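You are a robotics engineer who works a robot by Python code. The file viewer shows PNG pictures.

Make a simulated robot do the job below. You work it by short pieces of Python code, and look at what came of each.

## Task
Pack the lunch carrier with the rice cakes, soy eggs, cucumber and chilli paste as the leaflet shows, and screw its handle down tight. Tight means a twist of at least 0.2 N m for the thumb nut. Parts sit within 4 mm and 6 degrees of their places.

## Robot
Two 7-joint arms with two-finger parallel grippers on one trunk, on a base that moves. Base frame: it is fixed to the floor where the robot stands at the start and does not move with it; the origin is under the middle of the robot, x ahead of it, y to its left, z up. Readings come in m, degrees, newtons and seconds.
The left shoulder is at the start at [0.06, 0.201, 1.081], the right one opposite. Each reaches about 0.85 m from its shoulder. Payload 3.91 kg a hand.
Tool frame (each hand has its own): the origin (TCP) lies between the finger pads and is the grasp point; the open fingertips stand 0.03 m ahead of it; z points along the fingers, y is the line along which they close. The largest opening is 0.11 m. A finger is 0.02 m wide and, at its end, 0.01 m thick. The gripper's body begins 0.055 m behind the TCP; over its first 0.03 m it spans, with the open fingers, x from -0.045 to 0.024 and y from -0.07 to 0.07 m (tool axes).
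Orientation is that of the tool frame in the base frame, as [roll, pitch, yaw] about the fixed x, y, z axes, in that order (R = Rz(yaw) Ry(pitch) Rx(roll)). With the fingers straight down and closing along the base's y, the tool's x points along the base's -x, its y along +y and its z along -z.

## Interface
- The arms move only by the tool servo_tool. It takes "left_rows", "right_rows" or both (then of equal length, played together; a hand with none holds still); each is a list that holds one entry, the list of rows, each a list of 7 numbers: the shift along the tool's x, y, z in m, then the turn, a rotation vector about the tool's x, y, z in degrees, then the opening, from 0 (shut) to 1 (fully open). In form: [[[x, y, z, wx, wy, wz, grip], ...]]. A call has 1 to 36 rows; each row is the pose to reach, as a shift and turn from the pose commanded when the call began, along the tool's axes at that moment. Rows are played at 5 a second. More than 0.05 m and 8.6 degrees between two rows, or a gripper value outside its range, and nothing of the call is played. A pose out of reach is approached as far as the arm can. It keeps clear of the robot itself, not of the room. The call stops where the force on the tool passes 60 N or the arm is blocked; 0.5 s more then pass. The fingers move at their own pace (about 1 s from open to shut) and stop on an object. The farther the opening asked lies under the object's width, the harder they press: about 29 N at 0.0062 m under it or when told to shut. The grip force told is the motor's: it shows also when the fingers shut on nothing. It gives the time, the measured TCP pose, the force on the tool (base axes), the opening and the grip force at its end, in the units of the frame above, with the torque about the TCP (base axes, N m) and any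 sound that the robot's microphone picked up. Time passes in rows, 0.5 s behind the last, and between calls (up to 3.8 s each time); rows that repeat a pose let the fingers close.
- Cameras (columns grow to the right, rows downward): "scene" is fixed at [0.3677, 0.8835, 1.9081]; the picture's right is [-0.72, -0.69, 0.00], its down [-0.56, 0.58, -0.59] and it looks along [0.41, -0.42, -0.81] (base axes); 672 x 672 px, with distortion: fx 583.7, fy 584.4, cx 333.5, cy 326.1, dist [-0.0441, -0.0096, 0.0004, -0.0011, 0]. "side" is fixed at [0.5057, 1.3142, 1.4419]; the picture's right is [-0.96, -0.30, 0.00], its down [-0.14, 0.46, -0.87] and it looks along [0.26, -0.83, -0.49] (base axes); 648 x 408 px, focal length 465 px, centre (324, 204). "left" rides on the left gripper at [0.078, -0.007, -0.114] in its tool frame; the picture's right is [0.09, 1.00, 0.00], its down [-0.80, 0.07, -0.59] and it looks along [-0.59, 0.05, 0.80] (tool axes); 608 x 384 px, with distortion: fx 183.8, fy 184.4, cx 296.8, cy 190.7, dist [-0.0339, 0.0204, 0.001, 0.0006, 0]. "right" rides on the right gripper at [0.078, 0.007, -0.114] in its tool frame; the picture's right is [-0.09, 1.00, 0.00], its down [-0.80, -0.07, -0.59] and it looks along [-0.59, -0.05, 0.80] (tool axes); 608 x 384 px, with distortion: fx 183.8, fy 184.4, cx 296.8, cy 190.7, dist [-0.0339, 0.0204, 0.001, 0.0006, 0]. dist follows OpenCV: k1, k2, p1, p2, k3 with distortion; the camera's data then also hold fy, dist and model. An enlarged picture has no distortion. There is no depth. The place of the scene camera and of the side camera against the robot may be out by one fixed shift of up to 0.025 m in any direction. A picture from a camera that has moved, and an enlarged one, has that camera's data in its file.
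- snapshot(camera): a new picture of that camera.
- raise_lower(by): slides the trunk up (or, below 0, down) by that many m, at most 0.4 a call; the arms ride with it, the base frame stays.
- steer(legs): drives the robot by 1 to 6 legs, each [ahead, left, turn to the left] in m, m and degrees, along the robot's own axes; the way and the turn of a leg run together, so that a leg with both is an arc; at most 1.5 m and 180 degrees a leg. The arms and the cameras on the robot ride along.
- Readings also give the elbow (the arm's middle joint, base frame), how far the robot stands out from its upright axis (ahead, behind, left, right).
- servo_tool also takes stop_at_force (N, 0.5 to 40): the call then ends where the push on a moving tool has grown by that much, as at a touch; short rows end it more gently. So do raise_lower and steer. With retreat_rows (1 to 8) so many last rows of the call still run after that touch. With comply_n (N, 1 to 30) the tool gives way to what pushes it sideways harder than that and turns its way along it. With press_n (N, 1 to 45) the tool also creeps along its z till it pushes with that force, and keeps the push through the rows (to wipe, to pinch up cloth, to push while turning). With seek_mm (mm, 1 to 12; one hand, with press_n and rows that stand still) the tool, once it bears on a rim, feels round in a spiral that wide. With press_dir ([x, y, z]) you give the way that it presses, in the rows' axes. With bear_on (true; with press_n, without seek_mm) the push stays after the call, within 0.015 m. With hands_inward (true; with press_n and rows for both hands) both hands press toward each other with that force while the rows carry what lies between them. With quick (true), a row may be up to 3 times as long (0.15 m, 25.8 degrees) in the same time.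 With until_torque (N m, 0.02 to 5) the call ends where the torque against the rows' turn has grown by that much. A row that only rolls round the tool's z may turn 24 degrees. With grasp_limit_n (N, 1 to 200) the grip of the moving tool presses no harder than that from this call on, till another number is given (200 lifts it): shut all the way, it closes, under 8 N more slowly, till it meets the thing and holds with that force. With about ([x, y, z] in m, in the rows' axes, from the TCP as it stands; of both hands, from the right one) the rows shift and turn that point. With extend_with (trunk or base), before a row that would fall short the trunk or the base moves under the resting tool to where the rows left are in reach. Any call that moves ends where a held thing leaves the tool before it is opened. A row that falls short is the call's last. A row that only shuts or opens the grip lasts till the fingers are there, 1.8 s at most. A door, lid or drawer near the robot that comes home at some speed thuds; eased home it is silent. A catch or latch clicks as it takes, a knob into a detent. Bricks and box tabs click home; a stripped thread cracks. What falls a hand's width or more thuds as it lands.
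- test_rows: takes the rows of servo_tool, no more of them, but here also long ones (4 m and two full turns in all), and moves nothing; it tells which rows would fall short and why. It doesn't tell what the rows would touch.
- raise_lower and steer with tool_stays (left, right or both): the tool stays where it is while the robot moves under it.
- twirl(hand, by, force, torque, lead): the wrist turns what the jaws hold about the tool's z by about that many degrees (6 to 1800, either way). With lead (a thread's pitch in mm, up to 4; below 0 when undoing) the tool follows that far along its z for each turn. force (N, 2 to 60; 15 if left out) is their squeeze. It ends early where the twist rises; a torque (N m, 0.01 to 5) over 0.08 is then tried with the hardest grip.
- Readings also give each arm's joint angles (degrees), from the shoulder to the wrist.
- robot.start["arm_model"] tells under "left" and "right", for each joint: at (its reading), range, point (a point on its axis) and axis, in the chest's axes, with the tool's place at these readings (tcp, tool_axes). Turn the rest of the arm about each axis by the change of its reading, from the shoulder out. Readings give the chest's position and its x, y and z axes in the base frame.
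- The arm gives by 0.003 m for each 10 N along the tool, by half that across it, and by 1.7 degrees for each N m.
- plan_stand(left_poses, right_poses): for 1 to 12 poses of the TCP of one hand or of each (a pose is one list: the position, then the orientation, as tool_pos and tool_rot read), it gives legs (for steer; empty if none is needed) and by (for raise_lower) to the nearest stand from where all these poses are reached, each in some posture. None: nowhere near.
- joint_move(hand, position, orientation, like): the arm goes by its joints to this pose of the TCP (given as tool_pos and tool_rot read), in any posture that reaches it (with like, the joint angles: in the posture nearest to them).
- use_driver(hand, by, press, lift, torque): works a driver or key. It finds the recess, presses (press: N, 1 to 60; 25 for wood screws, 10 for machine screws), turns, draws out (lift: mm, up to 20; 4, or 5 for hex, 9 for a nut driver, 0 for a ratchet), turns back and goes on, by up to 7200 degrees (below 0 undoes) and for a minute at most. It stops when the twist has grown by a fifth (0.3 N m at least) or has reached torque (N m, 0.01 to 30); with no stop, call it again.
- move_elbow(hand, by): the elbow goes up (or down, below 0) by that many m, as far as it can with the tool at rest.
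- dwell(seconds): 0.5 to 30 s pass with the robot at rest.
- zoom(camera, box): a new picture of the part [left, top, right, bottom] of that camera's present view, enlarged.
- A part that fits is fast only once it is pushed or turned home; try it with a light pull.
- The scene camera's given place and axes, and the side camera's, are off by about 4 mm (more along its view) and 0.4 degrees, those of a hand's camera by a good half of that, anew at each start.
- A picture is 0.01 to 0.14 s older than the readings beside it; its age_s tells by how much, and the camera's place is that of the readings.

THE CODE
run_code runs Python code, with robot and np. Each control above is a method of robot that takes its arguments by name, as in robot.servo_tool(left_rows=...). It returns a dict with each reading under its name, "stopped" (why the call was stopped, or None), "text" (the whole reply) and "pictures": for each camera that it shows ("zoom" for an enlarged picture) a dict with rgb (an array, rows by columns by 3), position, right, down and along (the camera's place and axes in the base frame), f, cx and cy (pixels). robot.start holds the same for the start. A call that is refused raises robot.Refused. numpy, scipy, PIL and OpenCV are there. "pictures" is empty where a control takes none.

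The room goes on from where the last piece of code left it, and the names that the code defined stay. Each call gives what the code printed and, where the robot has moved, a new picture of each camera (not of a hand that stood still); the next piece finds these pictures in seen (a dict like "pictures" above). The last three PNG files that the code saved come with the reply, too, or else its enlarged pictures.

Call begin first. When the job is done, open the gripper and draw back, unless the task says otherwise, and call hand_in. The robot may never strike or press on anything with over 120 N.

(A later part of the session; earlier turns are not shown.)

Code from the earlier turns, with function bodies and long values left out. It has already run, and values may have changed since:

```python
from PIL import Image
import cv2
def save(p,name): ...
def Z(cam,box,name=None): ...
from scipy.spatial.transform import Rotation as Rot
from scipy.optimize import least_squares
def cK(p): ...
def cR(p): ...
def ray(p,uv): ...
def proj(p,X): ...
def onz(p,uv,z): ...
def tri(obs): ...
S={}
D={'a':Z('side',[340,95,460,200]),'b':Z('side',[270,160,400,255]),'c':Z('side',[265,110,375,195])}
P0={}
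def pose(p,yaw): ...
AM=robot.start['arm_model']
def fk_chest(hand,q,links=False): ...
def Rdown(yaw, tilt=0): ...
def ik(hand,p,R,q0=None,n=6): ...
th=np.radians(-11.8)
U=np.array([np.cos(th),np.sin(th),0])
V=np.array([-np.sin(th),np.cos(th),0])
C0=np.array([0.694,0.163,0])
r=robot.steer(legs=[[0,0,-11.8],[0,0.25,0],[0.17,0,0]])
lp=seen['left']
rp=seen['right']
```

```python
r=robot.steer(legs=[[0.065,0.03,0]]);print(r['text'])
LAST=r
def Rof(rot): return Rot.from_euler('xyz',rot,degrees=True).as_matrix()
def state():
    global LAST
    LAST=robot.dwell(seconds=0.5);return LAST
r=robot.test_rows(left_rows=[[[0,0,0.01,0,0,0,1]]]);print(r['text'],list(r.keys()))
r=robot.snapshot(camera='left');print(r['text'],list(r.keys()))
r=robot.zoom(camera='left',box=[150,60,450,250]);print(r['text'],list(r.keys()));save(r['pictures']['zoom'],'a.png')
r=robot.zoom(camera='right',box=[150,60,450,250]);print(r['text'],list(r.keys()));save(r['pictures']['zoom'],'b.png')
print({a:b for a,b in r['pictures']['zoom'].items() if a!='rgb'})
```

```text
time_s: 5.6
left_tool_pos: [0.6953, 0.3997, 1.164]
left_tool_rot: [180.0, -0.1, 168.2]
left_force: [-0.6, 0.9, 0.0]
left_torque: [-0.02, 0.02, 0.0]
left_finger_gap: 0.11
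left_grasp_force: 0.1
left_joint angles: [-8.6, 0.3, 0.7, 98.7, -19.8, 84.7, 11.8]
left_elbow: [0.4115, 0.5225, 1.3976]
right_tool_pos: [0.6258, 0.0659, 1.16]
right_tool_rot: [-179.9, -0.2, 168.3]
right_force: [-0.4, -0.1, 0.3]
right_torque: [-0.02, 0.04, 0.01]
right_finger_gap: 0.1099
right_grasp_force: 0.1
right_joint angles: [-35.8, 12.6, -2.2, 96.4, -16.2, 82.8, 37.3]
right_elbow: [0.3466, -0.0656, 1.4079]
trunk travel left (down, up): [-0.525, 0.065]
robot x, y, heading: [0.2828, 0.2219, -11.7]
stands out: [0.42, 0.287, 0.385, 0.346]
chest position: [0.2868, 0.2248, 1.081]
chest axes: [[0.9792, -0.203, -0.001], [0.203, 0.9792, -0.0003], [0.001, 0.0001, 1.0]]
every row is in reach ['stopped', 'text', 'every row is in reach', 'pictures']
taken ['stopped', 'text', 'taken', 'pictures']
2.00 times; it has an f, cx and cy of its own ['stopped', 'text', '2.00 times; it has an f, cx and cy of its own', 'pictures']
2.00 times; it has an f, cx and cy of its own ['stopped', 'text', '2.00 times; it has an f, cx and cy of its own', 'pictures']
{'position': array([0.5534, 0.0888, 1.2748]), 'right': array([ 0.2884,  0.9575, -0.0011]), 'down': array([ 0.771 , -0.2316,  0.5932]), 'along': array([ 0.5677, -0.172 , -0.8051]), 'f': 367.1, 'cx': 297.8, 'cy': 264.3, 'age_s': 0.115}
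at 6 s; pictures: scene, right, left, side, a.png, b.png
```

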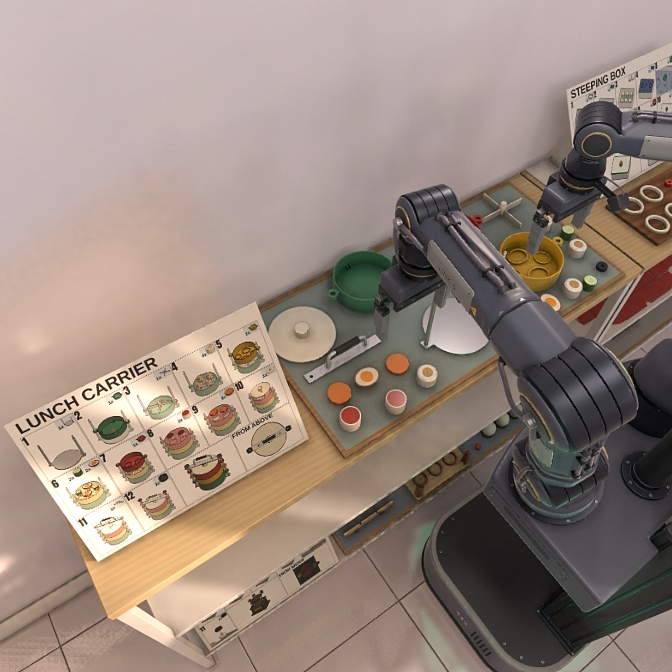

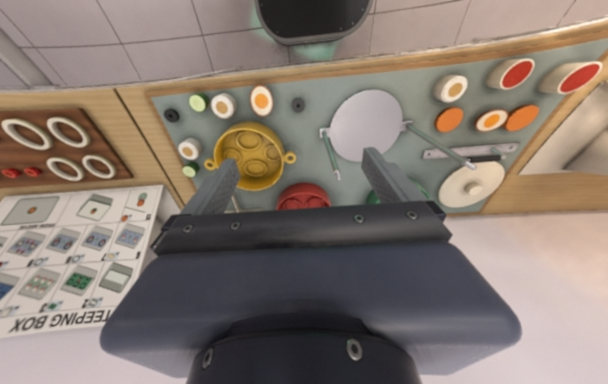

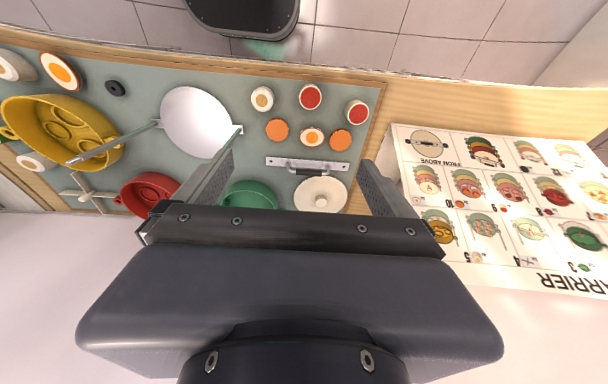

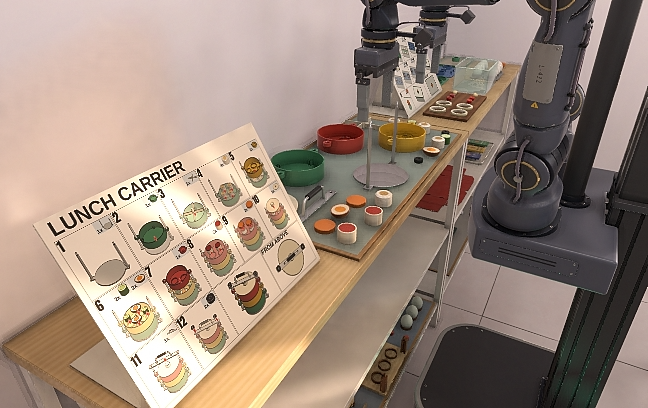

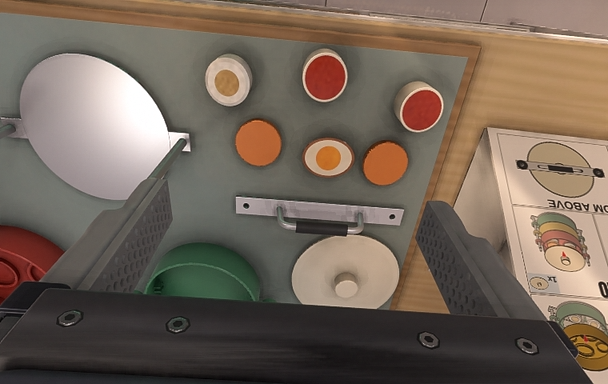

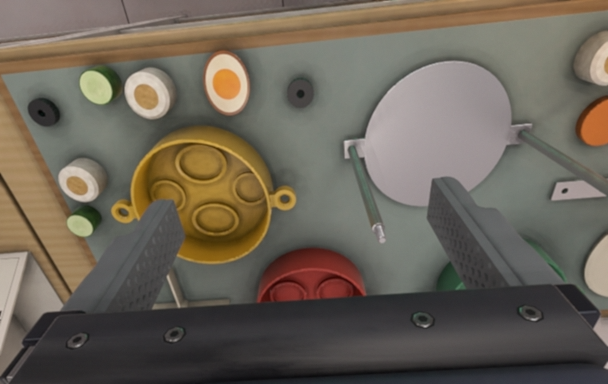

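```python
import time
O=np.array([0.710,0.190,0.0]);RW=np.array([U,V,[0,0,1.]]).T   # table frame -> base
def toT(p): return (np.array(p,float)-O)@RW
def toB(p): return np.array(p,float)@RW.T+O
def meas(hand,r=None):
    r=r or LAST
    return toT(r[hand+'_tool_pos']),RW.T@Rof(r[hand+'_tool_rot'])
def force(hand,r=None):
    r=r or LAST
    return np.array(r[hand+'_force'])@RW,np.array(r[hand+'_torque'])@RW
def picT(p,cam):
    q=dict(p);q['cam']=cam;q['position']=toT(p['position'])
    for k in('right','down','along'): q[k]=np.array(p[k])@RW
    return q
CMD={h:meas(h) for h in('left','right')};GR={'left':1.,'right':1.}
def rv(R): return np.degrees(Rot.from_matrix(R).as_rotvec())
def Rv(v): return Rot.from_rotvec(np.radians(v)).as_matrix()
def ypr(R): # yaw about z and lean relative to fingers-down
    M=R@np.diag([-1.,1,-1]);e=Rot.from_matrix(M).as_euler('xyz',degrees=True);return e
def mkrows(hand,wps,step=0.03,ang=7.5):
    p0,R0=CMD[hand];pp,Rp=p0,R0;rows=[];g=GR[hand]
    for w in wps:
        p=pp if w[0] is None else np.array(w[0],float);R=Rp if w[1] is None else w[1]
        if len(w)>2 and w[2] is not None: g=w[2]
        d=rv(Rp.T@R);n=max(1,int(np.ceil(np.linalg.norm(p-pp)/step-1e-9)),int(np.ceil(np.linalg.norm(d)/ang-1e-9)))
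        for i in range(1,n+1):
            rows.append((pp+(p-pp)*i/n,Rp@Rv(d*i/n),g))
        pp,Rp=p,R
    return rows
def show(hand,r=None):
    r=r or LAST
    p,R=meas(hand,r);F,Tq=force(hand,r)
    print(hand,'t=%.0f'%r['time_s'],'p',p,'rpy',np.round(ypr(R),2),'err mm',np.round((p-CMD[hand][0])*1e3,1),'F',np.round(F,1),'T',np.round(Tq,2),'gap',r[hand+'_finger_gap'],'gf',r[hand+'_grasp_force'],('STOP '+str(r['stopped'])) if r['stopped'] else '')
    known=('time_s','left_','right_','trunk travel','robot x','stands out','chest ')
    for l in r['text'].split('\n'):
        if not l.startswith(known): print('   >',l)
def play(hand,rows,quiet=False,**kw):
    global LAST
    while rows:
        p0,R0=CMD[hand]
        n=min(len(rows),36)
        while n>1 and max(np.linalg.norm(rv(R0.T@x[1])) for x in rows[:n])>170: n-=1
        part,rows=rows[:n],rows[n:]
        rr=[[float(x) for x in np.r_[R0.T@(p-p0),rv(R0.T@R),g]] for p,R,g in part]
        r=robot.servo_tool(**{hand+'_rows':[rr]},**kw);LAST=r
        GR[hand]=part[-1][2]
        if r['stopped'] or any(k in kw for k in('press_n','comply_n')):
            CMD[hand]=meas(hand,r)
            if r['stopped']: break
        else: CMD[hand]=(part[-1][0],part[-1][1])
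    if not quiet or r['stopped']: show(hand,r)
    return r
def go(hand,p=None,R=None,g=None,step=0.03,ang=7.5,hold=1,**kw):
    rows=mkrows(hand,[(p,R,g)],step,ang);rows+= [rows[-1]]*hold
    return play(hand,rows,**kw)
def path(hand,wps,step=0.03,ang=7.5,hold=1,**kw):
    rows=mkrows(hand,wps,step,ang);rows+= [rows[-1]]*hold
    return play(hand,rows,**kw)
def rel(hand,d,**kw): return go(hand,CMD[hand][0]+np.array(d,float),**kw)
def snap(cam): return picT(robot.snapshot(camera=cam)['pictures'][cam],cam)
for h in CMD: print(h,CMD[h][0],ypr(CMD[h][1]))
print(toT(LAST['chest position']))
for k,X in P0.items(): P0[k]=np.array([(X-C0)@U,(X-C0)@V,X[2]])
LOG=[]
for p,yaw,tilt in [((0.05,0.22,1.16),0,0),((0.12,0.22,1.14),0,-25),((0.06,0.12,1.16),0,-25)]:
    go('left',p,Rdown(yaw,tilt));s=snap('left');Rm=meas('left')[1];pm=meas('left')[0]
    print('  cam in tool',Rm.T@(s['position']-pm),rv(Rm.T@cR(s)))
```

```text
left [-0.0573  0.2023  1.164 ] [ 0.   0.1 -0. ]
right [-0.057  -0.1387  1.16  ] [-0.1  0.2  0.1]
[-0.4214 -0.0525  1.081 ]
left t=8 p [0.0482 0.2182 1.1619] rpy [ 0.   0.1 -0. ] err mm [-1.8 -1.8  1.9] F [ 0.5 -0.8 -0.2] T [ 0.    0.03 -0.01] gap 0.11 gf 0.2 
   > left joints allow a turn about the tool's z of: [180.0, -170.0]
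  cam in tool [ 0.078  -0.0057 -0.1136] [-29.4979 -26.934   81.696 ]
left t=9 p [0.1131 0.2181 1.1437] rpy [ 0.2 22.1 -0. ] err mm [-6.9 -1.9  3.7] F [ 0.7 -0.6  0.3] T [ 0.01 -0.01 -0.01] gap 0.11 gf 0.1 
   > left hand out of reach, approached as far as the arm can: row 4 (row 4: joint 6 at its end (1 is at the shoulder); short by 0.009 m and 3.0 degrees)
   > left joints allow a turn about the tool's z of: [170.0, -180.0]
  cam in tool [ 0.0788 -0.0072 -0.1138] [-29.3646 -27.0876  81.7017]
left t=10 p [0.0505 0.1189 1.1622] rpy [ 0.2 22.   0.1] err mm [-9.5 -1.1  2.2] F [0.7 0.2 0.2] T [-0.01 -0.04  0.03] gap 0.11 gf 0.0 
   > left joints allow a turn about the tool's z of: [200.0, -190.0]
  cam in tool [ 0.0778 -0.0088 -0.1128] [-29.4497 -26.9471  81.8102]
at 10 s; pictures: scene, left, side
```

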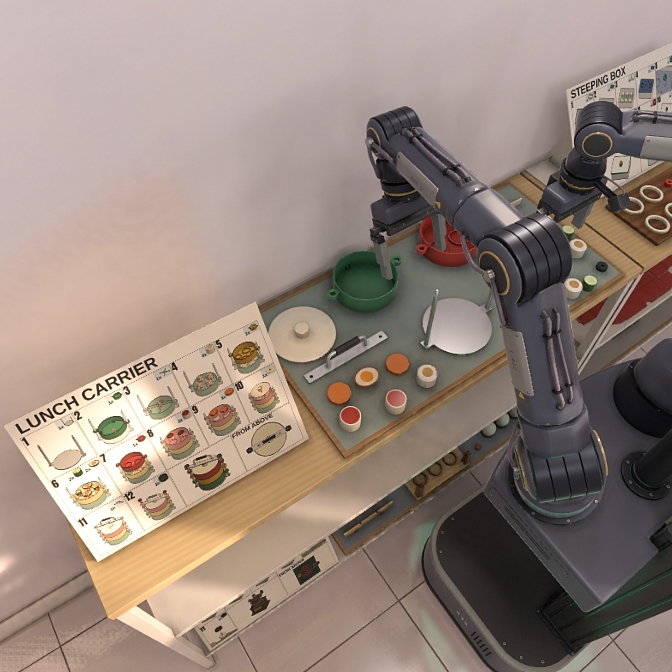

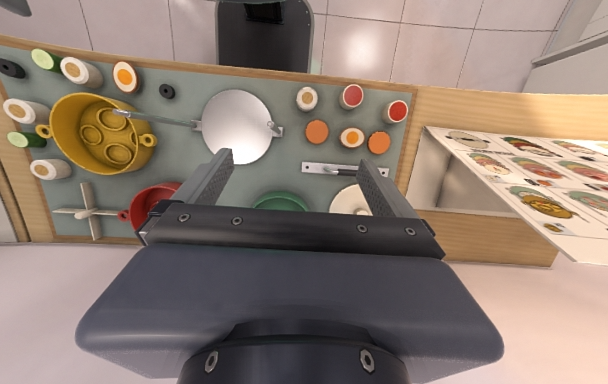

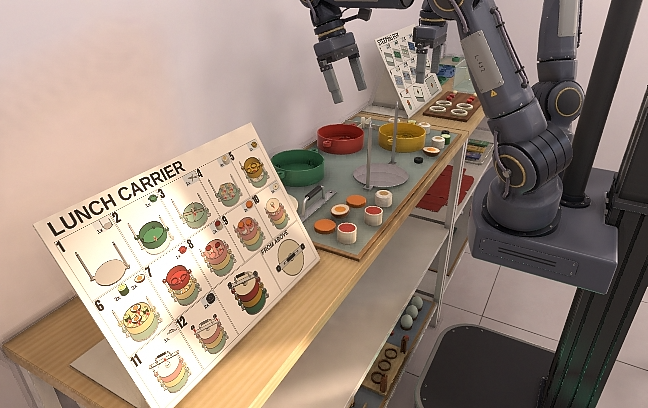

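```python
def play(hand,rows,quiet=False,**kw):
    global LAST
    while rows:
        p0,R0=CMD[hand]
        n=min(len(rows),36)
        for i in range(n):
            if np.linalg.norm(rv(R0.T@rows[i][1]))>160: n=max(i,1);break
        part,rows=rows[:n],rows[n:]
        rr=[[float(x) for x in np.r_[R0.T@(p-p0),rv(R0.T@R),g]] for p,R,g in part]
        r=robot.servo_tool(**{hand+'_rows':[rr]},**kw);LAST=r
        GR[hand]=part[-1][2]
        bad=r['stopped'] or 'out of reach' in r['text']
        if bad or any(k in kw for k in('press_n','comply_n')):
            CMD[hand]=meas(hand,r)
            if bad: break
        else: CMD[hand]=(part[-1][0],part[-1][1])
    if not quiet or bad: show(hand,r)
    return r
def show(hand,r=None):
    r=r or LAST
    p,R=meas(hand,r);F,Tq=force(hand,r)
    print(hand,'t=%.0f'%r['time_s'],'p',p,'rpy',np.round(ypr(R),2),'err mm',np.round((p-CMD[hand][0])*1e3,1),'F',np.round(F,1),'T',np.round(Tq,2),'gap',r[hand+'_finger_gap'],'gf',r[hand+'_grasp_force'],('STOP '+str(r['stopped'])) if r['stopped'] else '')
    known=('time_s','left_','right_','trunk travel','robot x','stands out','chest ','left joints allow','right joints allow')
    for l in r['text'].split('\n'):
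        if not l.startswith(known): print('   >',l)
CMD['left']=meas('left')
go('left',(0.05,0.2,1.15),Rdown(0))
out=[]
for i in range(10):
    r=rel('left',(0.002,0,0),quiet=True,hold=2);s=picT(r['pictures']['left'],'left') if 'left' in r['pictures'] else snap('left')
    pm,Rm=meas('left');print((pm-CMD['left'][0])*1e3,ypr(Rm),(s['position']-CMD['left'][0])*1e3,rv(cR(s)),r['chest position'])
```

```text
left t=11 p [0.0492 0.1993 1.1476] rpy [ 0.1 -0.1 -0. ] err mm [-0.8 -0.7 -2.4] F [0.7 0.  0.1] T [ 0.03 -0.03  0.04] gap 0.11 gf 0.0 
[-0.0653 -0.6671 -2.6   ] [ 0.2 -0.1  0.1] [-79.3429  -7.0132 111.4   ] [102.0669 111.619   37.0323] [0.286, 0.2251, 1.0811]
[-0.315  -1.2209 -2.5   ] [ 0.2 -0.1  0.1] [-78.1039  -7.3581 112.6   ] [101.8915 111.5806  37.0518] [0.286, 0.2251, 1.0811]
[-0.6188 -0.0493 -2.3   ] [ 0.2 -0.1  0.1] [-77.4566  -7.3159 111.4   ] [102.0699 111.6535  36.8805] [0.286, 0.2251, 1.0811]
[-1.3375 -0.8032 -0.9   ] [ 0.2 -0.1  0.1] [-79.3178  -7.4912 113.    ] [102.07   111.5806  36.8941] [0.286, 0.2251, 1.0811]
[ 0.9534 -0.3154 -2.2   ] [ 0.2 -0.2  0.1] [-76.9363  -8.4147 113.1   ] [102.0646 111.4745  37.0307] [0.286, 0.2251, 1.0811]
[-0.1043 -0.425  -1.9   ] [ 0.2 -0.2  0.1] [-77.7047  -7.9531 112.    ] [102.0546 111.6278  36.9179] [0.286, 0.2251, 1.0811]
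[ 0.2128 -0.7582 -2.    ] [ 0.2 -0.1  0.1] [-77.8361  -8.5843 112.1   ] [102.1058 111.5172  36.9301] [0.286, 0.2251, 1.0811]
[-0.1435 -0.3127 -0.9   ] [ 0.2 -0.1  0.1] [-77.8389  -5.9196 112.1   ] [102.1352 111.4521  36.9679] [0.286, 0.2251, 1.0811]
[-0.5365 -0.1813 -0.6   ] [ 0.3 -0.1  0.1] [-78.0595  -7.591  111.6   ] [102.119  111.5773  37.0027] [0.286, 0.2251, 1.0811]
[-1.1573 -0.9148 -2.6   ] [ 0.2 -0.1  0.1] [-78.1178  -7.594  112.    ] [102.032  111.581   36.9495] [0.2861, 0.2251, 1.0811]
at 18 s; pictures: scene, left, side
```

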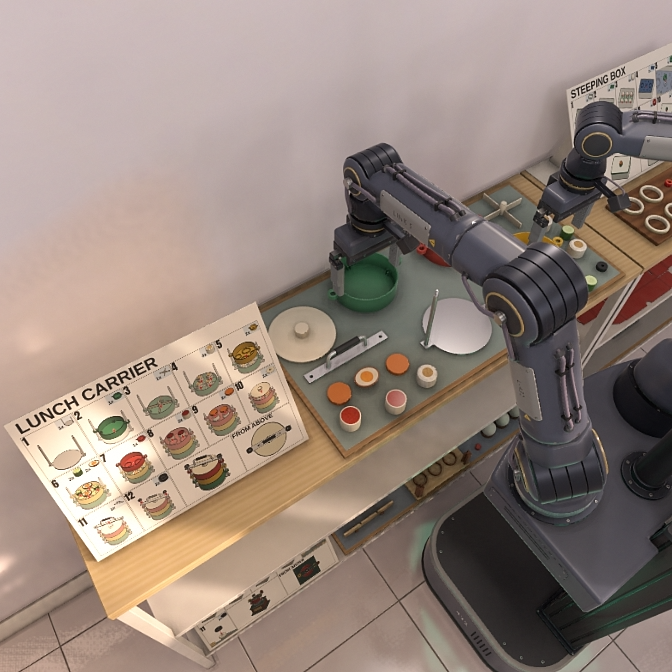

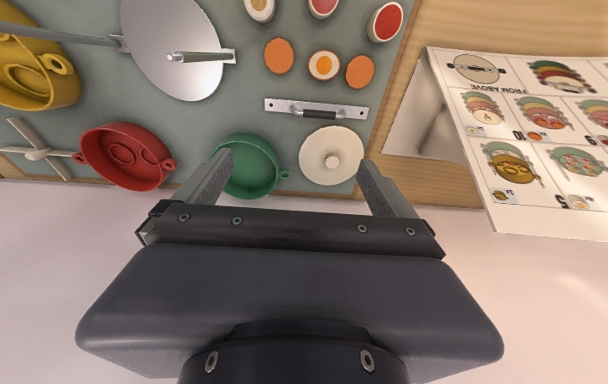

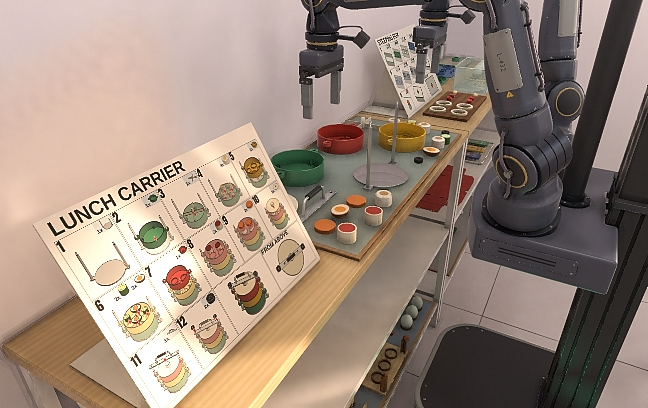

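```python
CAL={c:np.zeros(6) for c in('left','right','scene','side')}
for c in('scene','side'):
    s=snap(c);CAL[c][:3]=cR(s).T@(np.array([0.016,0.027,0])@RW)
def cal(p,c6=None):
    c6=CAL[p['cam']] if c6 is None else c6
    q=dict(p);R=cR(p);q['position']=p['position']+R@c6[:3];R2=R@Rv(c6[3:])
    q['right'],q['down'],q['along']=R2[:,0],R2[:,1],R2[:,2];q['raw']={k:v for k,v in p.items() if k!='rgb'};return q
def zoomat(cam,X,size,full=None,maxz=6):
    """calibrated zoom picture around the point X showing about size metres"""
    full=full or cal(snap(cam));H,W=full['rgb'].shape[:2]
    X=np.array(X,float)
    if (X-full['position'])@full['along']<0.01: return None
    pts=proj(full,X+np.array([[a,b,c] for a in(-1,1) for b in(-1,1) for c in(-.3,.3)])*size/2);c=proj(full,X)
    if not(0<c[0]<W and 0<c[1]<H): return None
    w=max(np.ptp(pts[:,0]),np.ptp(pts[:,1])*W/H,W/maxz);w=min(w,W);h=w*H/W
    l=np.clip(c[0]-w/2,0,W-w);t=np.clip(c[1]-h/2,0,H-h)
    r=robot.zoom(camera=cam,box=[int(l),int(t),int(l+w),int(t+h)])
    return cal(picT(r['pictures']['zoom'],cam))
def rect(p,X,half,res):
    n=int(round(2*half/res))+1;g=(np.arange(n)-(n-1)/2)*res
    # picture up = +u (away from the robot), picture right = -v
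    uu,vv=np.meshgrid(-g,-g,indexing='ij')
    W=np.c_[X[0]+uu.ravel(),X[1]+vv.ravel(),np.full(n*n,X[2])]
    uv=proj(p,W).reshape(n,n,2).astype(np.float32)-0.5
    return cv2.remap(p['rgb'],uv[...,0],uv[...,1],cv2.INTER_CUBIC,borderValue=(255,0,255))
def samp(img,uv):
    uv=uv.astype(np.float32)-0.5
    return cv2.remap(img,uv[...,0],uv[...,1],cv2.INTER_LINEAR,borderMode=cv2.BORDER_REPLICATE)
def tile(ims,cols,name,labels=None):
    h=max(i.shape[0] for i in ims);w=max(i.shape[1] for i in ims);rows=(len(ims)+cols-1)//cols
    M=np.zeros((rows*h,cols*w,3),np.uint8)
    for k,i in enumerate(ims):
        i=np.ascontiguousarray(i).copy()
        if labels: cv2.putText(i,str(labels[k]),(2,12),0,0.42,(0,255,255),1)
        M[k//cols*h:k//cols*h+i.shape[0],k%cols*w:k%cols*w+i.shape[1]]=i
    Image.fromarray(M).save(name)
for k in S: S[k]=picT(S[k],'scene')
for k in D: D[k]=picT(D[k],'side')
where={'gL':'green','gR':'green','rL':'red','rR':'red','div':'red','nut1':'yel','nut2':'yel','egg1':'yel','egg2':'cups','cup1':'cups','cup2':'cups','cap1':'cups','cap2':'cups','rice1':'cups','rice2':'yel','rice3':'yel','rice4':'yel','cuc1':'yel','cuc2':'yel','hholeR':'cups'}
ims=[rect(cal(S[w]),P0[k],0.03,0.0003) for k,w in where.items()]
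tile(ims,5,'a.png',list(where))
```

```text
at 18 s; pictures: a.png
```

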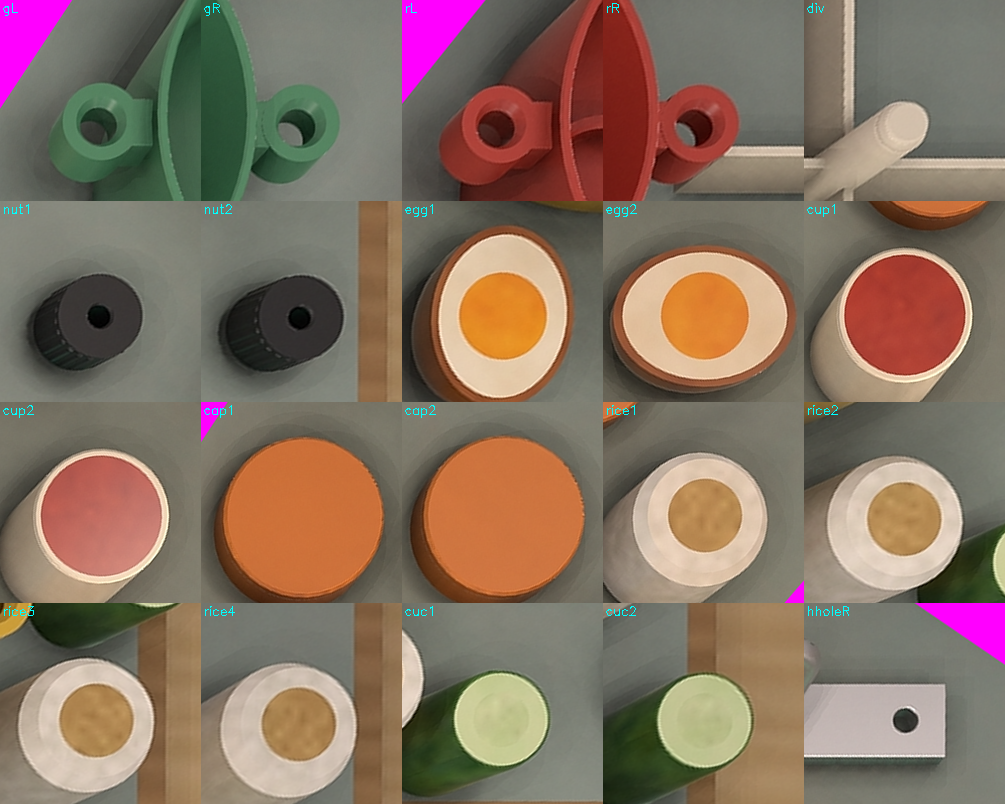

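```python
def circ(p,X,r,search=0.008,res=None,sign=0,fixr=False):
    """find a level circle of radius about r near X; returns centre, radius, rms, inlier share"""
    X=np.array(X,float);res=res or max(r/45,0.00008)
    im=cv2.GaussianBlur(rect(p,X,r*1.3+search,res).astype(np.float32),(0,0),1.2)
    gx=cv2.Sobel(im,cv2.CV_32F,1,0);gy=cv2.Sobel(im,cv2.CV_32F,0,1)
    n=int(r/res*1.2)+2;yy,xx=np.mgrid[-n:n+1,-n:n+1];rr=np.hypot(xx,yy)+1e-9
    ring=np.exp(-0.5*((rr-r/res)/1.3)**2);kx=(ring*xx/rr).astype(np.float32);ky=(ring*yy/rr).astype(np.float32)
    mag=np.sqrt((gx**2+gy**2).sum(2))[...,None];w=1/(mag+np.percentile(mag,90)+1e-3)
    sc=np.stack([cv2.filter2D((gx*w)[...,c],-1,kx)+cv2.filter2D((gy*w)[...,c],-1,ky) for c in range(3)],-1)
    s=np.linalg.norm(sc,axis=2);m=(im.shape[0]-1)//2
    if sign: s=s*(np.sign(sc.sum(2))==sign)
    yy,xx=np.mgrid[:im.shape[0],:im.shape[1]];s[np.hypot(xx-m,yy-m)>search/res]=0
    i,j=np.unravel_index(s.argmax(),s.shape);col=sc[i,j]/(np.linalg.norm(sc[i,j])+1e-9)
    c=np.array([j,i],float);R=r/res;a=np.linspace(0,2*np.pi,90,endpoint=False);dv=np.c_[np.cos(a),np.sin(a)]
    g=im@col.astype(np.float32)
    for wd in(5,3.5):
        t=np.arange(-wd,wd+.01,.25);P=c+dv[:,None]*(R+t)[None,:,None]
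        pr=np.gradient(samp(g,P+0.5),axis=1);k=pr.argmax(1);ok=(k>0)&(k<len(t)-1);st=pr.max(1);ok&=st>0.35*np.median(st)
        ww=np.clip(pr-0.6*st[:,None],0,None);tt=(ww*t).sum(1)/(ww.sum(1)+1e-9)
        E=(c+dv*(R+tt)[:,None])[ok]
        if len(E)<15: return X,r,1,0
        f=lambda x:np.linalg.norm(E-x[:2],axis=1)-(r/res if fixr else x[2])
        o=least_squares(f,np.r_[c,R],loss='cauchy',f_scale=0.7);c=o.x[:2];R=r/res if fixr else o.x[2]
    e=f(o.x);inl=np.abs(e)<1.5
    return np.array([X[0]-(c[1]-m)*res,X[1]-(c[0]-m)*res,X[2]]),R*res,np.sqrt(np.mean(e[inl]**2))*res if inl.any() else 1,inl.sum()/90
FR={'rice1':.011,'rice2':.011,'rice3':.011,'rice4':.011,'egg1':.013,'egg2':.013,'cup1':.018,'cup2':.018,'cuc1':.0137,'cuc2':.0137,'hholeR':.0037,'hholeL':.0037,'nut1':.0035,'nut2':.0035}
PT={k:P0[k].copy() for k in FR if k in P0};PT['hholeL']=PT['hholeR']+[0,0.176,0]
VIEWS=[]
def occl(full,X):
    # hidden behind the hand itself?
    u,v=proj(full,X)
    if not(12<u<596 and 10<v<192): return True
    return False
def grab(cam,names=None,keep=True):
    full=cal(snap(cam));v={'cam':cam,'z':{},'t':LAST['time_s']}
    if cam in CMD: v['tool']=meas(cam);v['cmd']=CMD[cam]
    v['full']=full
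    for k in names or FR:
        if cam in CMD and occl(full,PT[k]): continue
        z=zoomat(cam,PT[k],0.06,full)
        if z is not None: v['z'][k]=z
    if keep: VIEWS.append(v)
    return v
v={'cam':'scene','z':{k:cal(S[where.get(k,'lid')]) for k in FR}};VIEWS.append(v)
v={'cam':'side','z':{k:cal(D['a' if PT[k][1]<0 else 'b']) for k in FR if k not in('hholeL','rice4','cuc2','nut1','nut2')}};VIEWS.append(v)
grab('left');grab('right')
for p,yaw,tilt in [((-0.02,0.22,1.14),0,0),((-0.02,0.24,1.05),0,0),((0.0,0.24,1.05),30,-15),((0.0,0.24,1.05),-35,-15),((-0.03,0.22,1.15),-35,0),((-0.03,0.12,1.16),-70,-10),((-0.02,0.0,1.16),-10,-12),((-0.02,0.2,1.16),0,0)]:
    go('left',p,Rdown(yaw,tilt),hold=2);grab('left')
    if p[1]==0.22 and yaw==-35:
        go('right',(-0.03,-0.3,1.16),Rdown(0),hold=2);grab('right')
```

```text
left t=20 p [-0.0202  0.2191  1.1394] rpy [ 0.2 -0.2  0.1] err mm [-0.2 -0.9 -0.6] F [-0.4  0.  -0.3] T [ 0.02  0.04 -0.02] gap 0.11 gf 0.0 
left t=21 p [-0.0209  0.2409  1.0476] rpy [-0.2 -0.3  0.1] err mm [-0.9  0.9 -2.4] F [-0.7  0.6 -0.5] T [ 0.   -0.02 -0.02] gap 0.11 gf 0.0 
left t=23 p [0.0005 0.2401 1.0475] rpy [-0.2 14.9 30. ] err mm [ 0.5  0.1 -2.5] F [-0.1  0.3 -1.3] T [ 0.04 -0.03  0.  ] gap 0.11 gf 0.0 
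left t=25 p [0.0003 0.2405 1.0479] rpy [  0.2  14.6 -34.9] err mm [ 0.3  0.5 -2.1] F [ 0.5 -0.3 -0.3] T [0.01 0.   0.02] gap 0.11 gf 0.1 
left t=26 p [-0.0303  0.2199  1.1473] rpy [  0.   -0.2 -35. ] err mm [-0.3 -0.1 -2.7] F [0.8 0.9 0.7] T [-0.02 -0.   -0.01] gap 0.11 gf 0.0 
right t=29 p [-0.0301 -0.2983  1.1608] rpy [-0.1  0.2  0.1] err mm [-0.1  1.7  0.8] F [ 0.1 -1.  -0.7] T [ 0.02  0.04 -0.02] gap 0.1099 gf 0.0 
left t=31 p [-0.0295  0.1194  1.1569] rpy [  0.2  10.  -70. ] err mm [ 0.5 -0.6 -3.1] F [-0.5  0.1  0.3] T [0.01 0.01 0.04] gap 0.11 gf 0.1 
left t=33 p [-0.0184 -0.0009  1.1586] rpy [  0.1  11.8 -10.2] err mm [ 1.6 -0.9 -1.4] F [-0.2 -0.2  0.2] T [ 0.   -0.01  0.01] gap 0.11 gf 0.0 
left t=35 p [-0.021   0.1995  1.1565] rpy [-0.2 -0.2  0.1] err mm [-1.  -0.5 -3.5] F [0.3 0.2 0. ] T [ 0.02  0.01 -0.03] gap 0.11 gf 0.1
at 35 s; pictures: scene, right, left, side, 175_zoom.png, 176_zoom.png, 177_zoom.png
```

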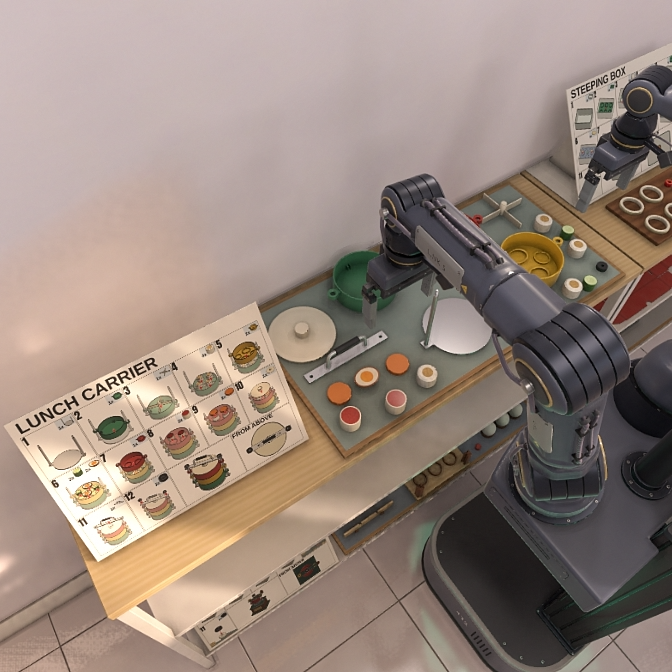

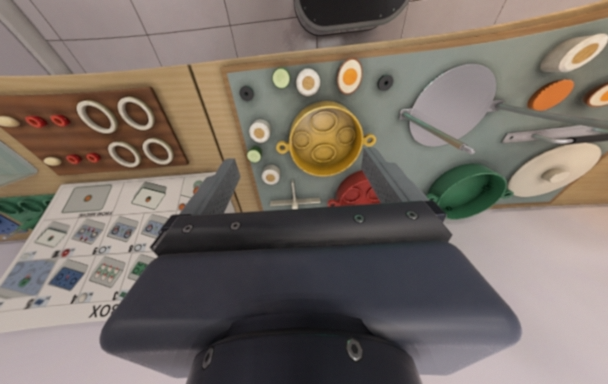

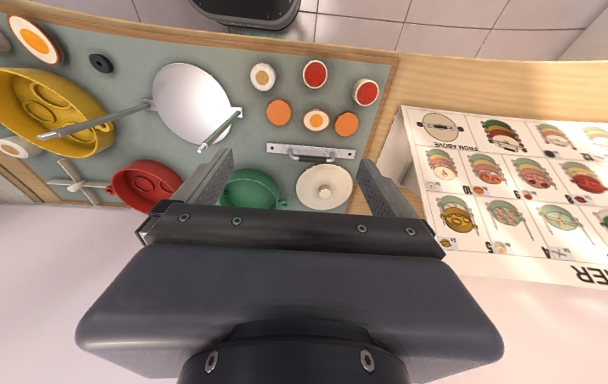

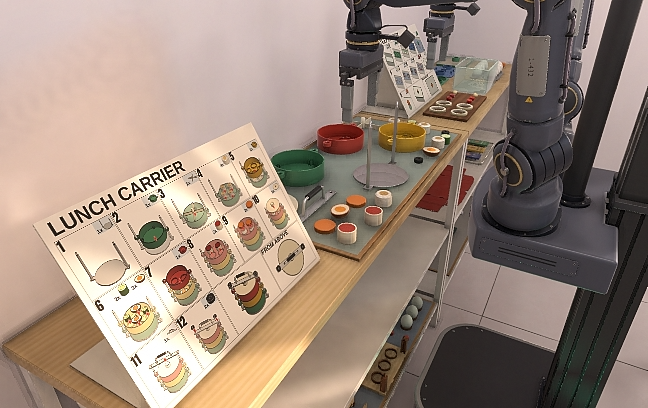

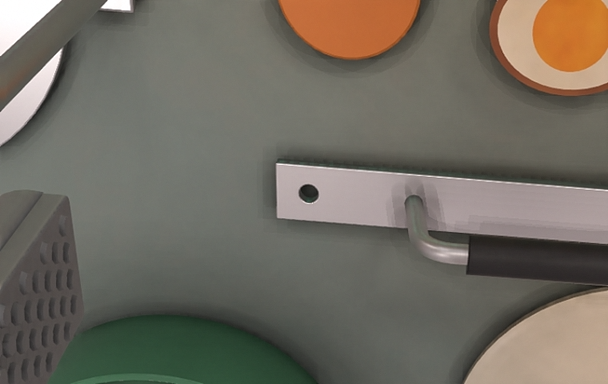

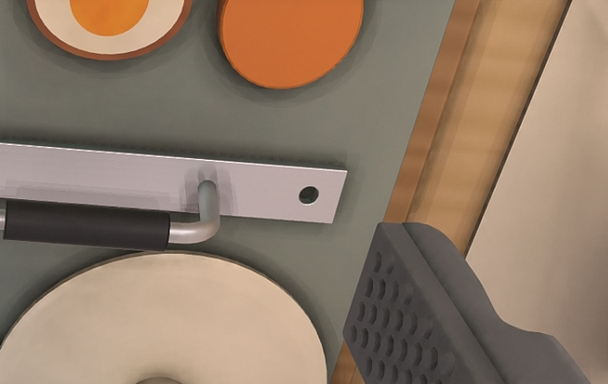

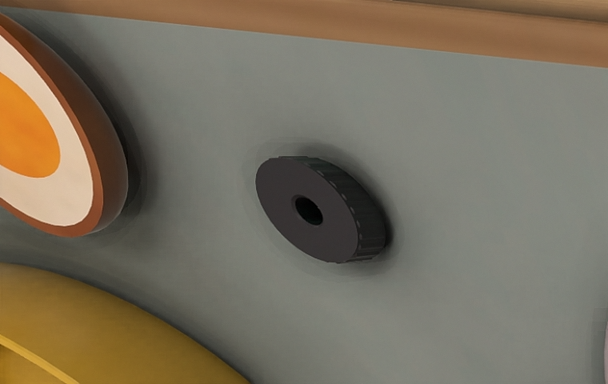

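```python
s1=cal(picT(robot.start['pictures']['scene'],'scene'));s2=cal(picT(robot.start['pictures']['side'],'side'))
print('steep top-left',tri([(s1,(566,84)),(s2,(375,39))]),'bottom-left',tri([(s1,(581,206)),(s2,(409,117))]))
print('leaflet top-right',tri([(s1,(257,302)),(s2,(251,123))]),'bottom-right',tri([(s1,(309,443)),(s2,(320,258))]))
for p,yaw,tilt in [((-0.03,-0.28,1.05),0,0),((0.0,-0.28,1.05),30,-15),((0.0,-0.28,1.05),-35,-15),((-0.03,-0.25,1.15),40,0),((-0.03,-0.15,1.16),70,-10),((-0.02,-0.05,1.16),10,-12),((-0.02,-0.28,1.16),0,0)]:
    if p[1]==-0.05: go('left',(-0.04,0.27,1.16),hold=2);grab('left')
    go('right',p,Rdown(yaw,tilt),hold=2);grab('right')
def detect():
    OBS=[]
    for i,v in enumerate(VIEWS):
        for k,z in v['z'].items():
            zz=dict(z['raw']);zz['rgb']=z['rgb'];zz=cal(zz)
            X,r,e,inl=circ(zz,PT[k],FR[k],search=0.009 if v['cam'] in('scene','side') else 0.006)
            ok=inl>0.75 and abs(r/FR[k]-1)<0.15
            if ok: OBS.append((i,k,z['raw'],proj(zz,X),r,e))
    return OBS
OBS=detect();print(len(OBS),sum(len(v['z']) for v in VIEWS))
tile([np.zeros((10,10,3),np.uint8)],1,'a.png')
```

```text
steep top-left (array([ 0.2647, -0.5282,  1.148 ]), array([0.001, 0.001])) bottom-left (array([ 0.1102, -0.5326,  0.8806]), array([0.004, 0.004]))
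leaflet top-right (array([0.1152, 0.4022, 1.14  ]), array([0.0057, 0.0057])) bottom-right (array([-0.0431,  0.4114,  0.8817]), array([0.0069, 0.0069]))
right t=37 p [-0.0301 -0.2798  1.0513] rpy [-0.1  0.2  0.1] err mm [-0.1  0.2  1.3] F [-0.7 -0.7  0.6] T [0.01 0.   0.04] gap 0.1099 gf 0.1 
right t=38 p [-0.001  -0.2807  1.0509] rpy [ 0.2 15.2 29.8] err mm [-1.  -0.7  0.9] F [0.1 0.  0.5] T [-0.01 -0.01 -0.01] gap 0.1099 gf 0.0 
right t=41 p [ 0.0005 -0.2816  1.0523] rpy [  0.1  14.9 -34.7] err mm [ 0.5 -1.6  2.3] F [0.4 0.3 0.3] T [0.   0.04 0.02] gap 0.1099 gf 0.1 
right t=44 p [-0.0292 -0.2498  1.152 ] rpy [-0.1  0.1 40.1] err mm [0.8 0.2 2. ] F [ 1.2 -0.2 -0.4] T [-0.02  0.01  0.02] gap 0.1099 gf 0.1 
right t=46 p [-0.0322 -0.1507  1.1611] rpy [-0.2 10.  70. ] err mm [-2.2 -0.7  1.1] F [-0.4  0.9 -0.5] T [ 0.   -0.01  0.03] gap 0.1099 gf 0.0 
left t=47 p [-0.0405  0.2692  1.1567] rpy [-0.2 -0.2  0.1] err mm [-0.5 -0.8 -3.3] F [ 0.4  0.5 -0.5] T [ 0.01 -0.02  0.  ] gap 0.11 gf 0.1 
right t=50 p [-0.0205 -0.0499  1.1588] rpy [-0.  11.9 10.1] err mm [-0.5  0.1 -1.2] F [-0.2 -0.   0.2] T [0.03 0.03 0.  ] gap 0.1099 gf 0.2 
right t=53 p [-0.0186 -0.2805  1.1601] rpy [-0.2 -0.1 -0. ] err mm [ 1.4 -0.5  0.1] F [ 0.5 -0.7 -1.1] T [-0.04 -0.01  0.  ] gap 0.1099 gf 0.0 
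135 172
at 53 s; pictures: scene, right, left, side, a.png
```

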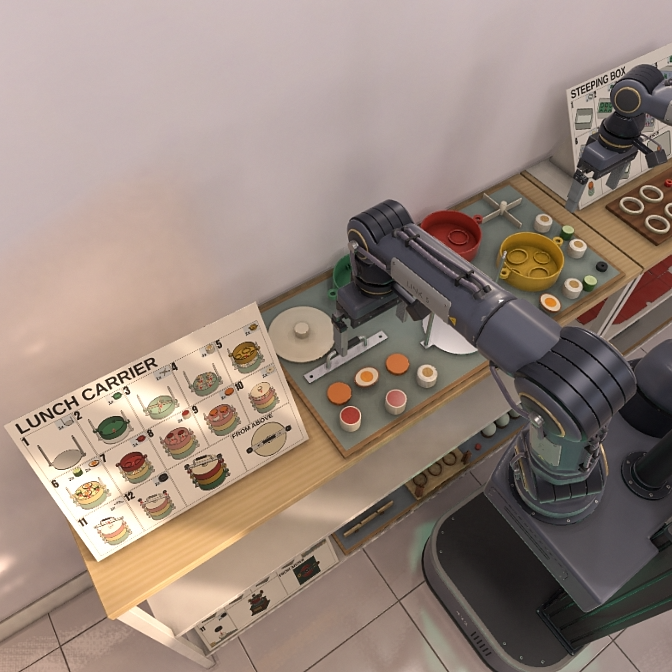

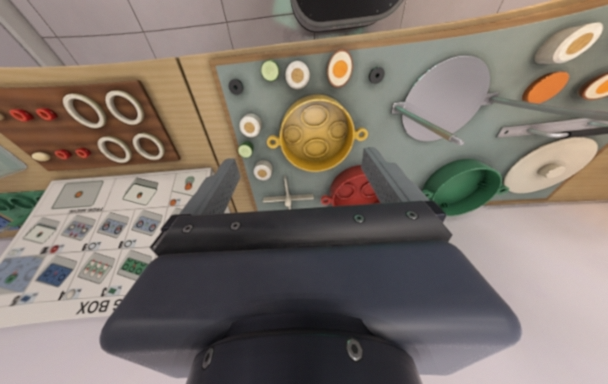

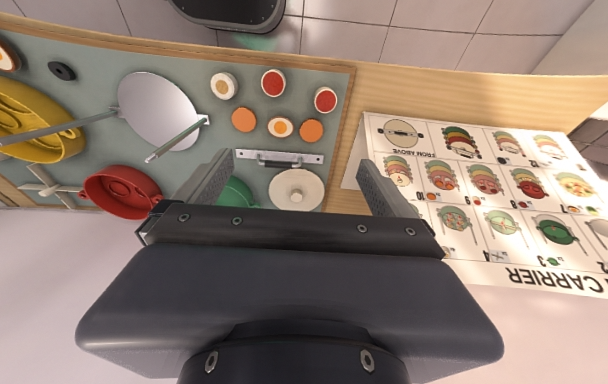

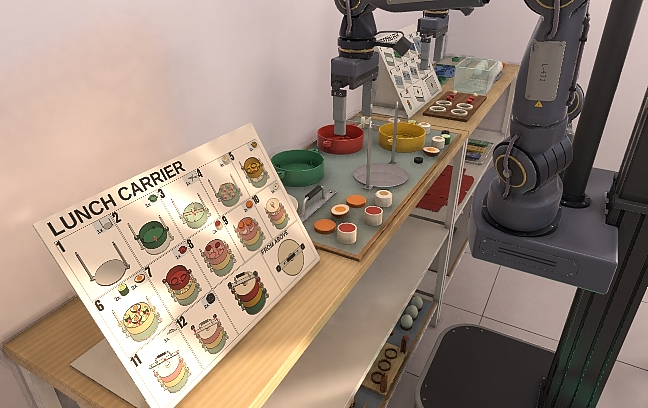

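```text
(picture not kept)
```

```python
def projraw(raw,c6,X):
    R=raw['_R'];pos=raw['position']+R@c6[:3];c=(X-pos)@(R@Rv(c6[3:]))
    return np.array([raw['f']*c[0]/c[2]+raw['cx'],raw['f']*c[1]/c[2]+raw['cy']])
def bundle(OBS):
    cams=['left','right','scene','side'];names=sorted({o[1] for o in OBS});hv=sorted({o[0] for o in OBS if VIEWS[o[0]]['cam'] in CMD})
    for o in OBS: o[2]['_R']=cR(o[2])
    c0=np.concatenate([CAL[c] for c in cams]);sc=np.tile([1e3,1e3,1e3,1,1,1],4)
    x0=np.r_[c0*sc,np.concatenate([PT[k] for k in names])*1e3,np.zeros(6*len(hv))]
    def un(x):
        C=dict(zip(cams,(x[:24]/sc).reshape(4,6)));P=dict(zip(names,x[24:24+3*len(names)].reshape(-1,3)/1e3));E=dict(zip(hv,x[24+3*len(names):].reshape(-1,6)*[1e-3,1e-3,1e-3,1,1,1]));return C,P,E
    def f(x):
        C,P,E=un(x);r=[]
        for i,k,raw,uv,_,_ in OBS:
            c6=C[raw['cam']]+E.get(i,0);r.append((projraw(raw,c6,P[k])-uv)/0.5)
        for i in hv: r.append(E[i]/[6e-4,6e-4,6e-4,.07,.07,.07]*0.5)
        for c in('left','right'): r.append(C[c]/[.003,.003,.003,.3,.3,.3]*0.5)
        for c in('scene','side'): r.append(C[c][3:]/.5*0.5)
        return np.concatenate(r)
    o=least_squares(f,x0,loss='soft_l1',f_scale=2,max_nfev=25)
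    C,P,E=un(o.x);res=f(o.x)[:2*len(OBS)].reshape(-1,2)*0.5
    sd=np.sqrt(np.diag(np.linalg.inv(o.jac.T@o.jac)))*0.5
    return C,P,E,res,sd
t0=time.time()
for it in range(2):
    C,P,E,res,sd=bundle(OBS);CAL.update(C);PT.update(P)
    if it==0: OBS=detect()
print(time.time()-t0,len(OBS))
for j,c in enumerate(C): print(c,C[c][:3]*1e3,C[c][3:],sd[6*j:6*j+6],'rms',np.sqrt(np.mean(res[[o[2]['cam']==c for o in OBS]]**2)))
for k in P: print(k,P[k],np.median([o[4] for o in OBS if o[1]==k]),sum(o[1]==k for o in OBS))
for i in E: print(i,VIEWS[i]['cam'],E[i][:3]*1e3,E[i][3:],sum(o[0]==i for o in OBS),np.sqrt(np.mean(res[[o[0]==i for o in OBS]]**2)))
```

```text
code18:21: RuntimeWarning: invalid value encountered in sqrt
  sd=np.sqrt(np.diag(np.linalg.inv(o.jac.T@o.jac)))*0.5
38.12743020057678 154
left [3.2086 0.0561 0.6224] [-0.206  -0.5274  0.1264] [0.5469 0.7282 1.1159 0.0574 0.0639 0.0671] rms 0.3174986431041155
right [-1.4648 -0.3806 -1.2304] [-0.0954 -0.3238 -0.0082] [0.5725 0.7343 1.1162 0.0618 0.0641 0.0685] rms 0.12827252382548443
scene [-24.2516  -0.0373  -0.7624] [-0.1266 -0.4171 -0.1332] [1.3845 1.5825 1.7576 0.0673 0.0635 0.0656] rms 0.2052981399135422
side [-17.6094   6.8117  -7.0783] [-0.1161 -0.1102  0.0197] [1.7667 2.0597 2.6239 0.0897 0.0875 0.1051] rms 0.24690367983914738
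cuc1 [-0.0814 -0.3253  0.9094] 0.01392234760291476 11
cuc2 [ 0.0587 -0.4047  0.9098] 0.0139395753092173 8
cup1 [-0.0544  0.3195  0.913 ] 0.01823801768955757 13
cup2 [-0.0743  0.2254  0.9135] 0.01818444037579345 13
egg1 [-0.0728 -0.2062  0.9041] 0.01300225250988703 14
egg2 [0.0026 0.2392 0.9024] 0.013174222933989874 14
hholeL [0.0731 0.3269 0.8877] 0.0036697655347938114 11
hholeR [0.0732 0.1519 0.8883] 0.003711521515789542 11
nut1 [-0.0571 -0.1389  0.897 ] 0.0033959181642500367 10
nut2 [-0.0622 -0.3943  0.898 ] 0.0033781932406555673 7
rice1 [-0.0626  0.1376  0.9138] 0.011084075899261935 15
rice2 [-0.0707 -0.2793  0.9154] 0.01101589707040456 12
rice3 [ 0.0079 -0.3813  0.9158] 0.011005604573763253 9
rice4 [ 0.1134 -0.377   0.916 ] 0.011063877121718954 6
2 left [-0.0102 -0.2417  0.7491] [-0.0093 -0.0325  0.0606] 4 0.07882456474613089
3 right [ 0.2593 -0.4707 -0.8644] [ 0.0066 -0.0097 -0.004 ] 12 0.10930096139567413
4 left [-0.1394  0.124  -0.4828] [ 0.047  -0.0612  0.0017] 7 0.07567907471325705
5 left [ 0.4783 -0.5563  1.3529] [0.0678 0.0144 0.0646] 6 0.09596631721106692
6 left [-0.6851  1.383   0.42  ] [-0.0663 -0.0056 -0.119 ] 4 0.08283934269244124
7 left [ 1.0715 -0.304   0.5727] [-0.0018  0.0044  0.0496] 4 0.13336111659224084
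8 left [ 0.3091 -0.5618 -1.6974] [-0.0092 -0.0535 -0.0341] 8 0.10089239719301508
9 right [-0.2624 -0.1332  0.1306] [-0.0277 -0.0037 -0.0581] 10 0.17776677209232805
10 left [-0.8555 -0.5386 -0.0389] [-0.0056 -0.0714 -0.0371] 5 0.09343884265796899
11 left [-1.7249  0.5815 -0.8128] [-0.0566  0.0608 -0.0067] 11 0.10456431462922428
12 left [ 0.2771 -0.0875  0.244 ] [ 0.0493 -0.0256  0.0145] 8 0.08018540282711228
13 right [-0.4016 -1.1464  0.7444] [ 0.0761 -0.0591 -0.0261] 5 0.1437556837277608
14 right [-0.2335  0.1925 -0.3177] [0.0019 0.069  0.0177] 6 0.08735449535257568
15 right [-0.4006  1.4581  0.7511] [-0.0928 -0.0322  0.0372] 3 0.08172696649084663
16 right [ 0.629   0.1382 -0.402 ] [ 0.0135 -0.0171 -0.0473] 7 0.1356262157760176
17 right [ 0.9607  0.0147 -0.6102] [0.0288 0.0452 0.0582] 3 0.052483402562931485
18 left [ 0.9193  0.3649 -0.4277] [-0.0262  0.1435  0.0113] 7 0.9208657752487179
19 right [ 1.0793 -0.0243  2.0313] [-0.0001 -0.0461  0.1401] 12 0.09880659989312167
20 right [-2.0334  0.0899 -0.9894] [-0.0132  0.0377 -0.1128] 10 0.15367547739574294
at 53 s; pictures: none, as the robot has not moved
```

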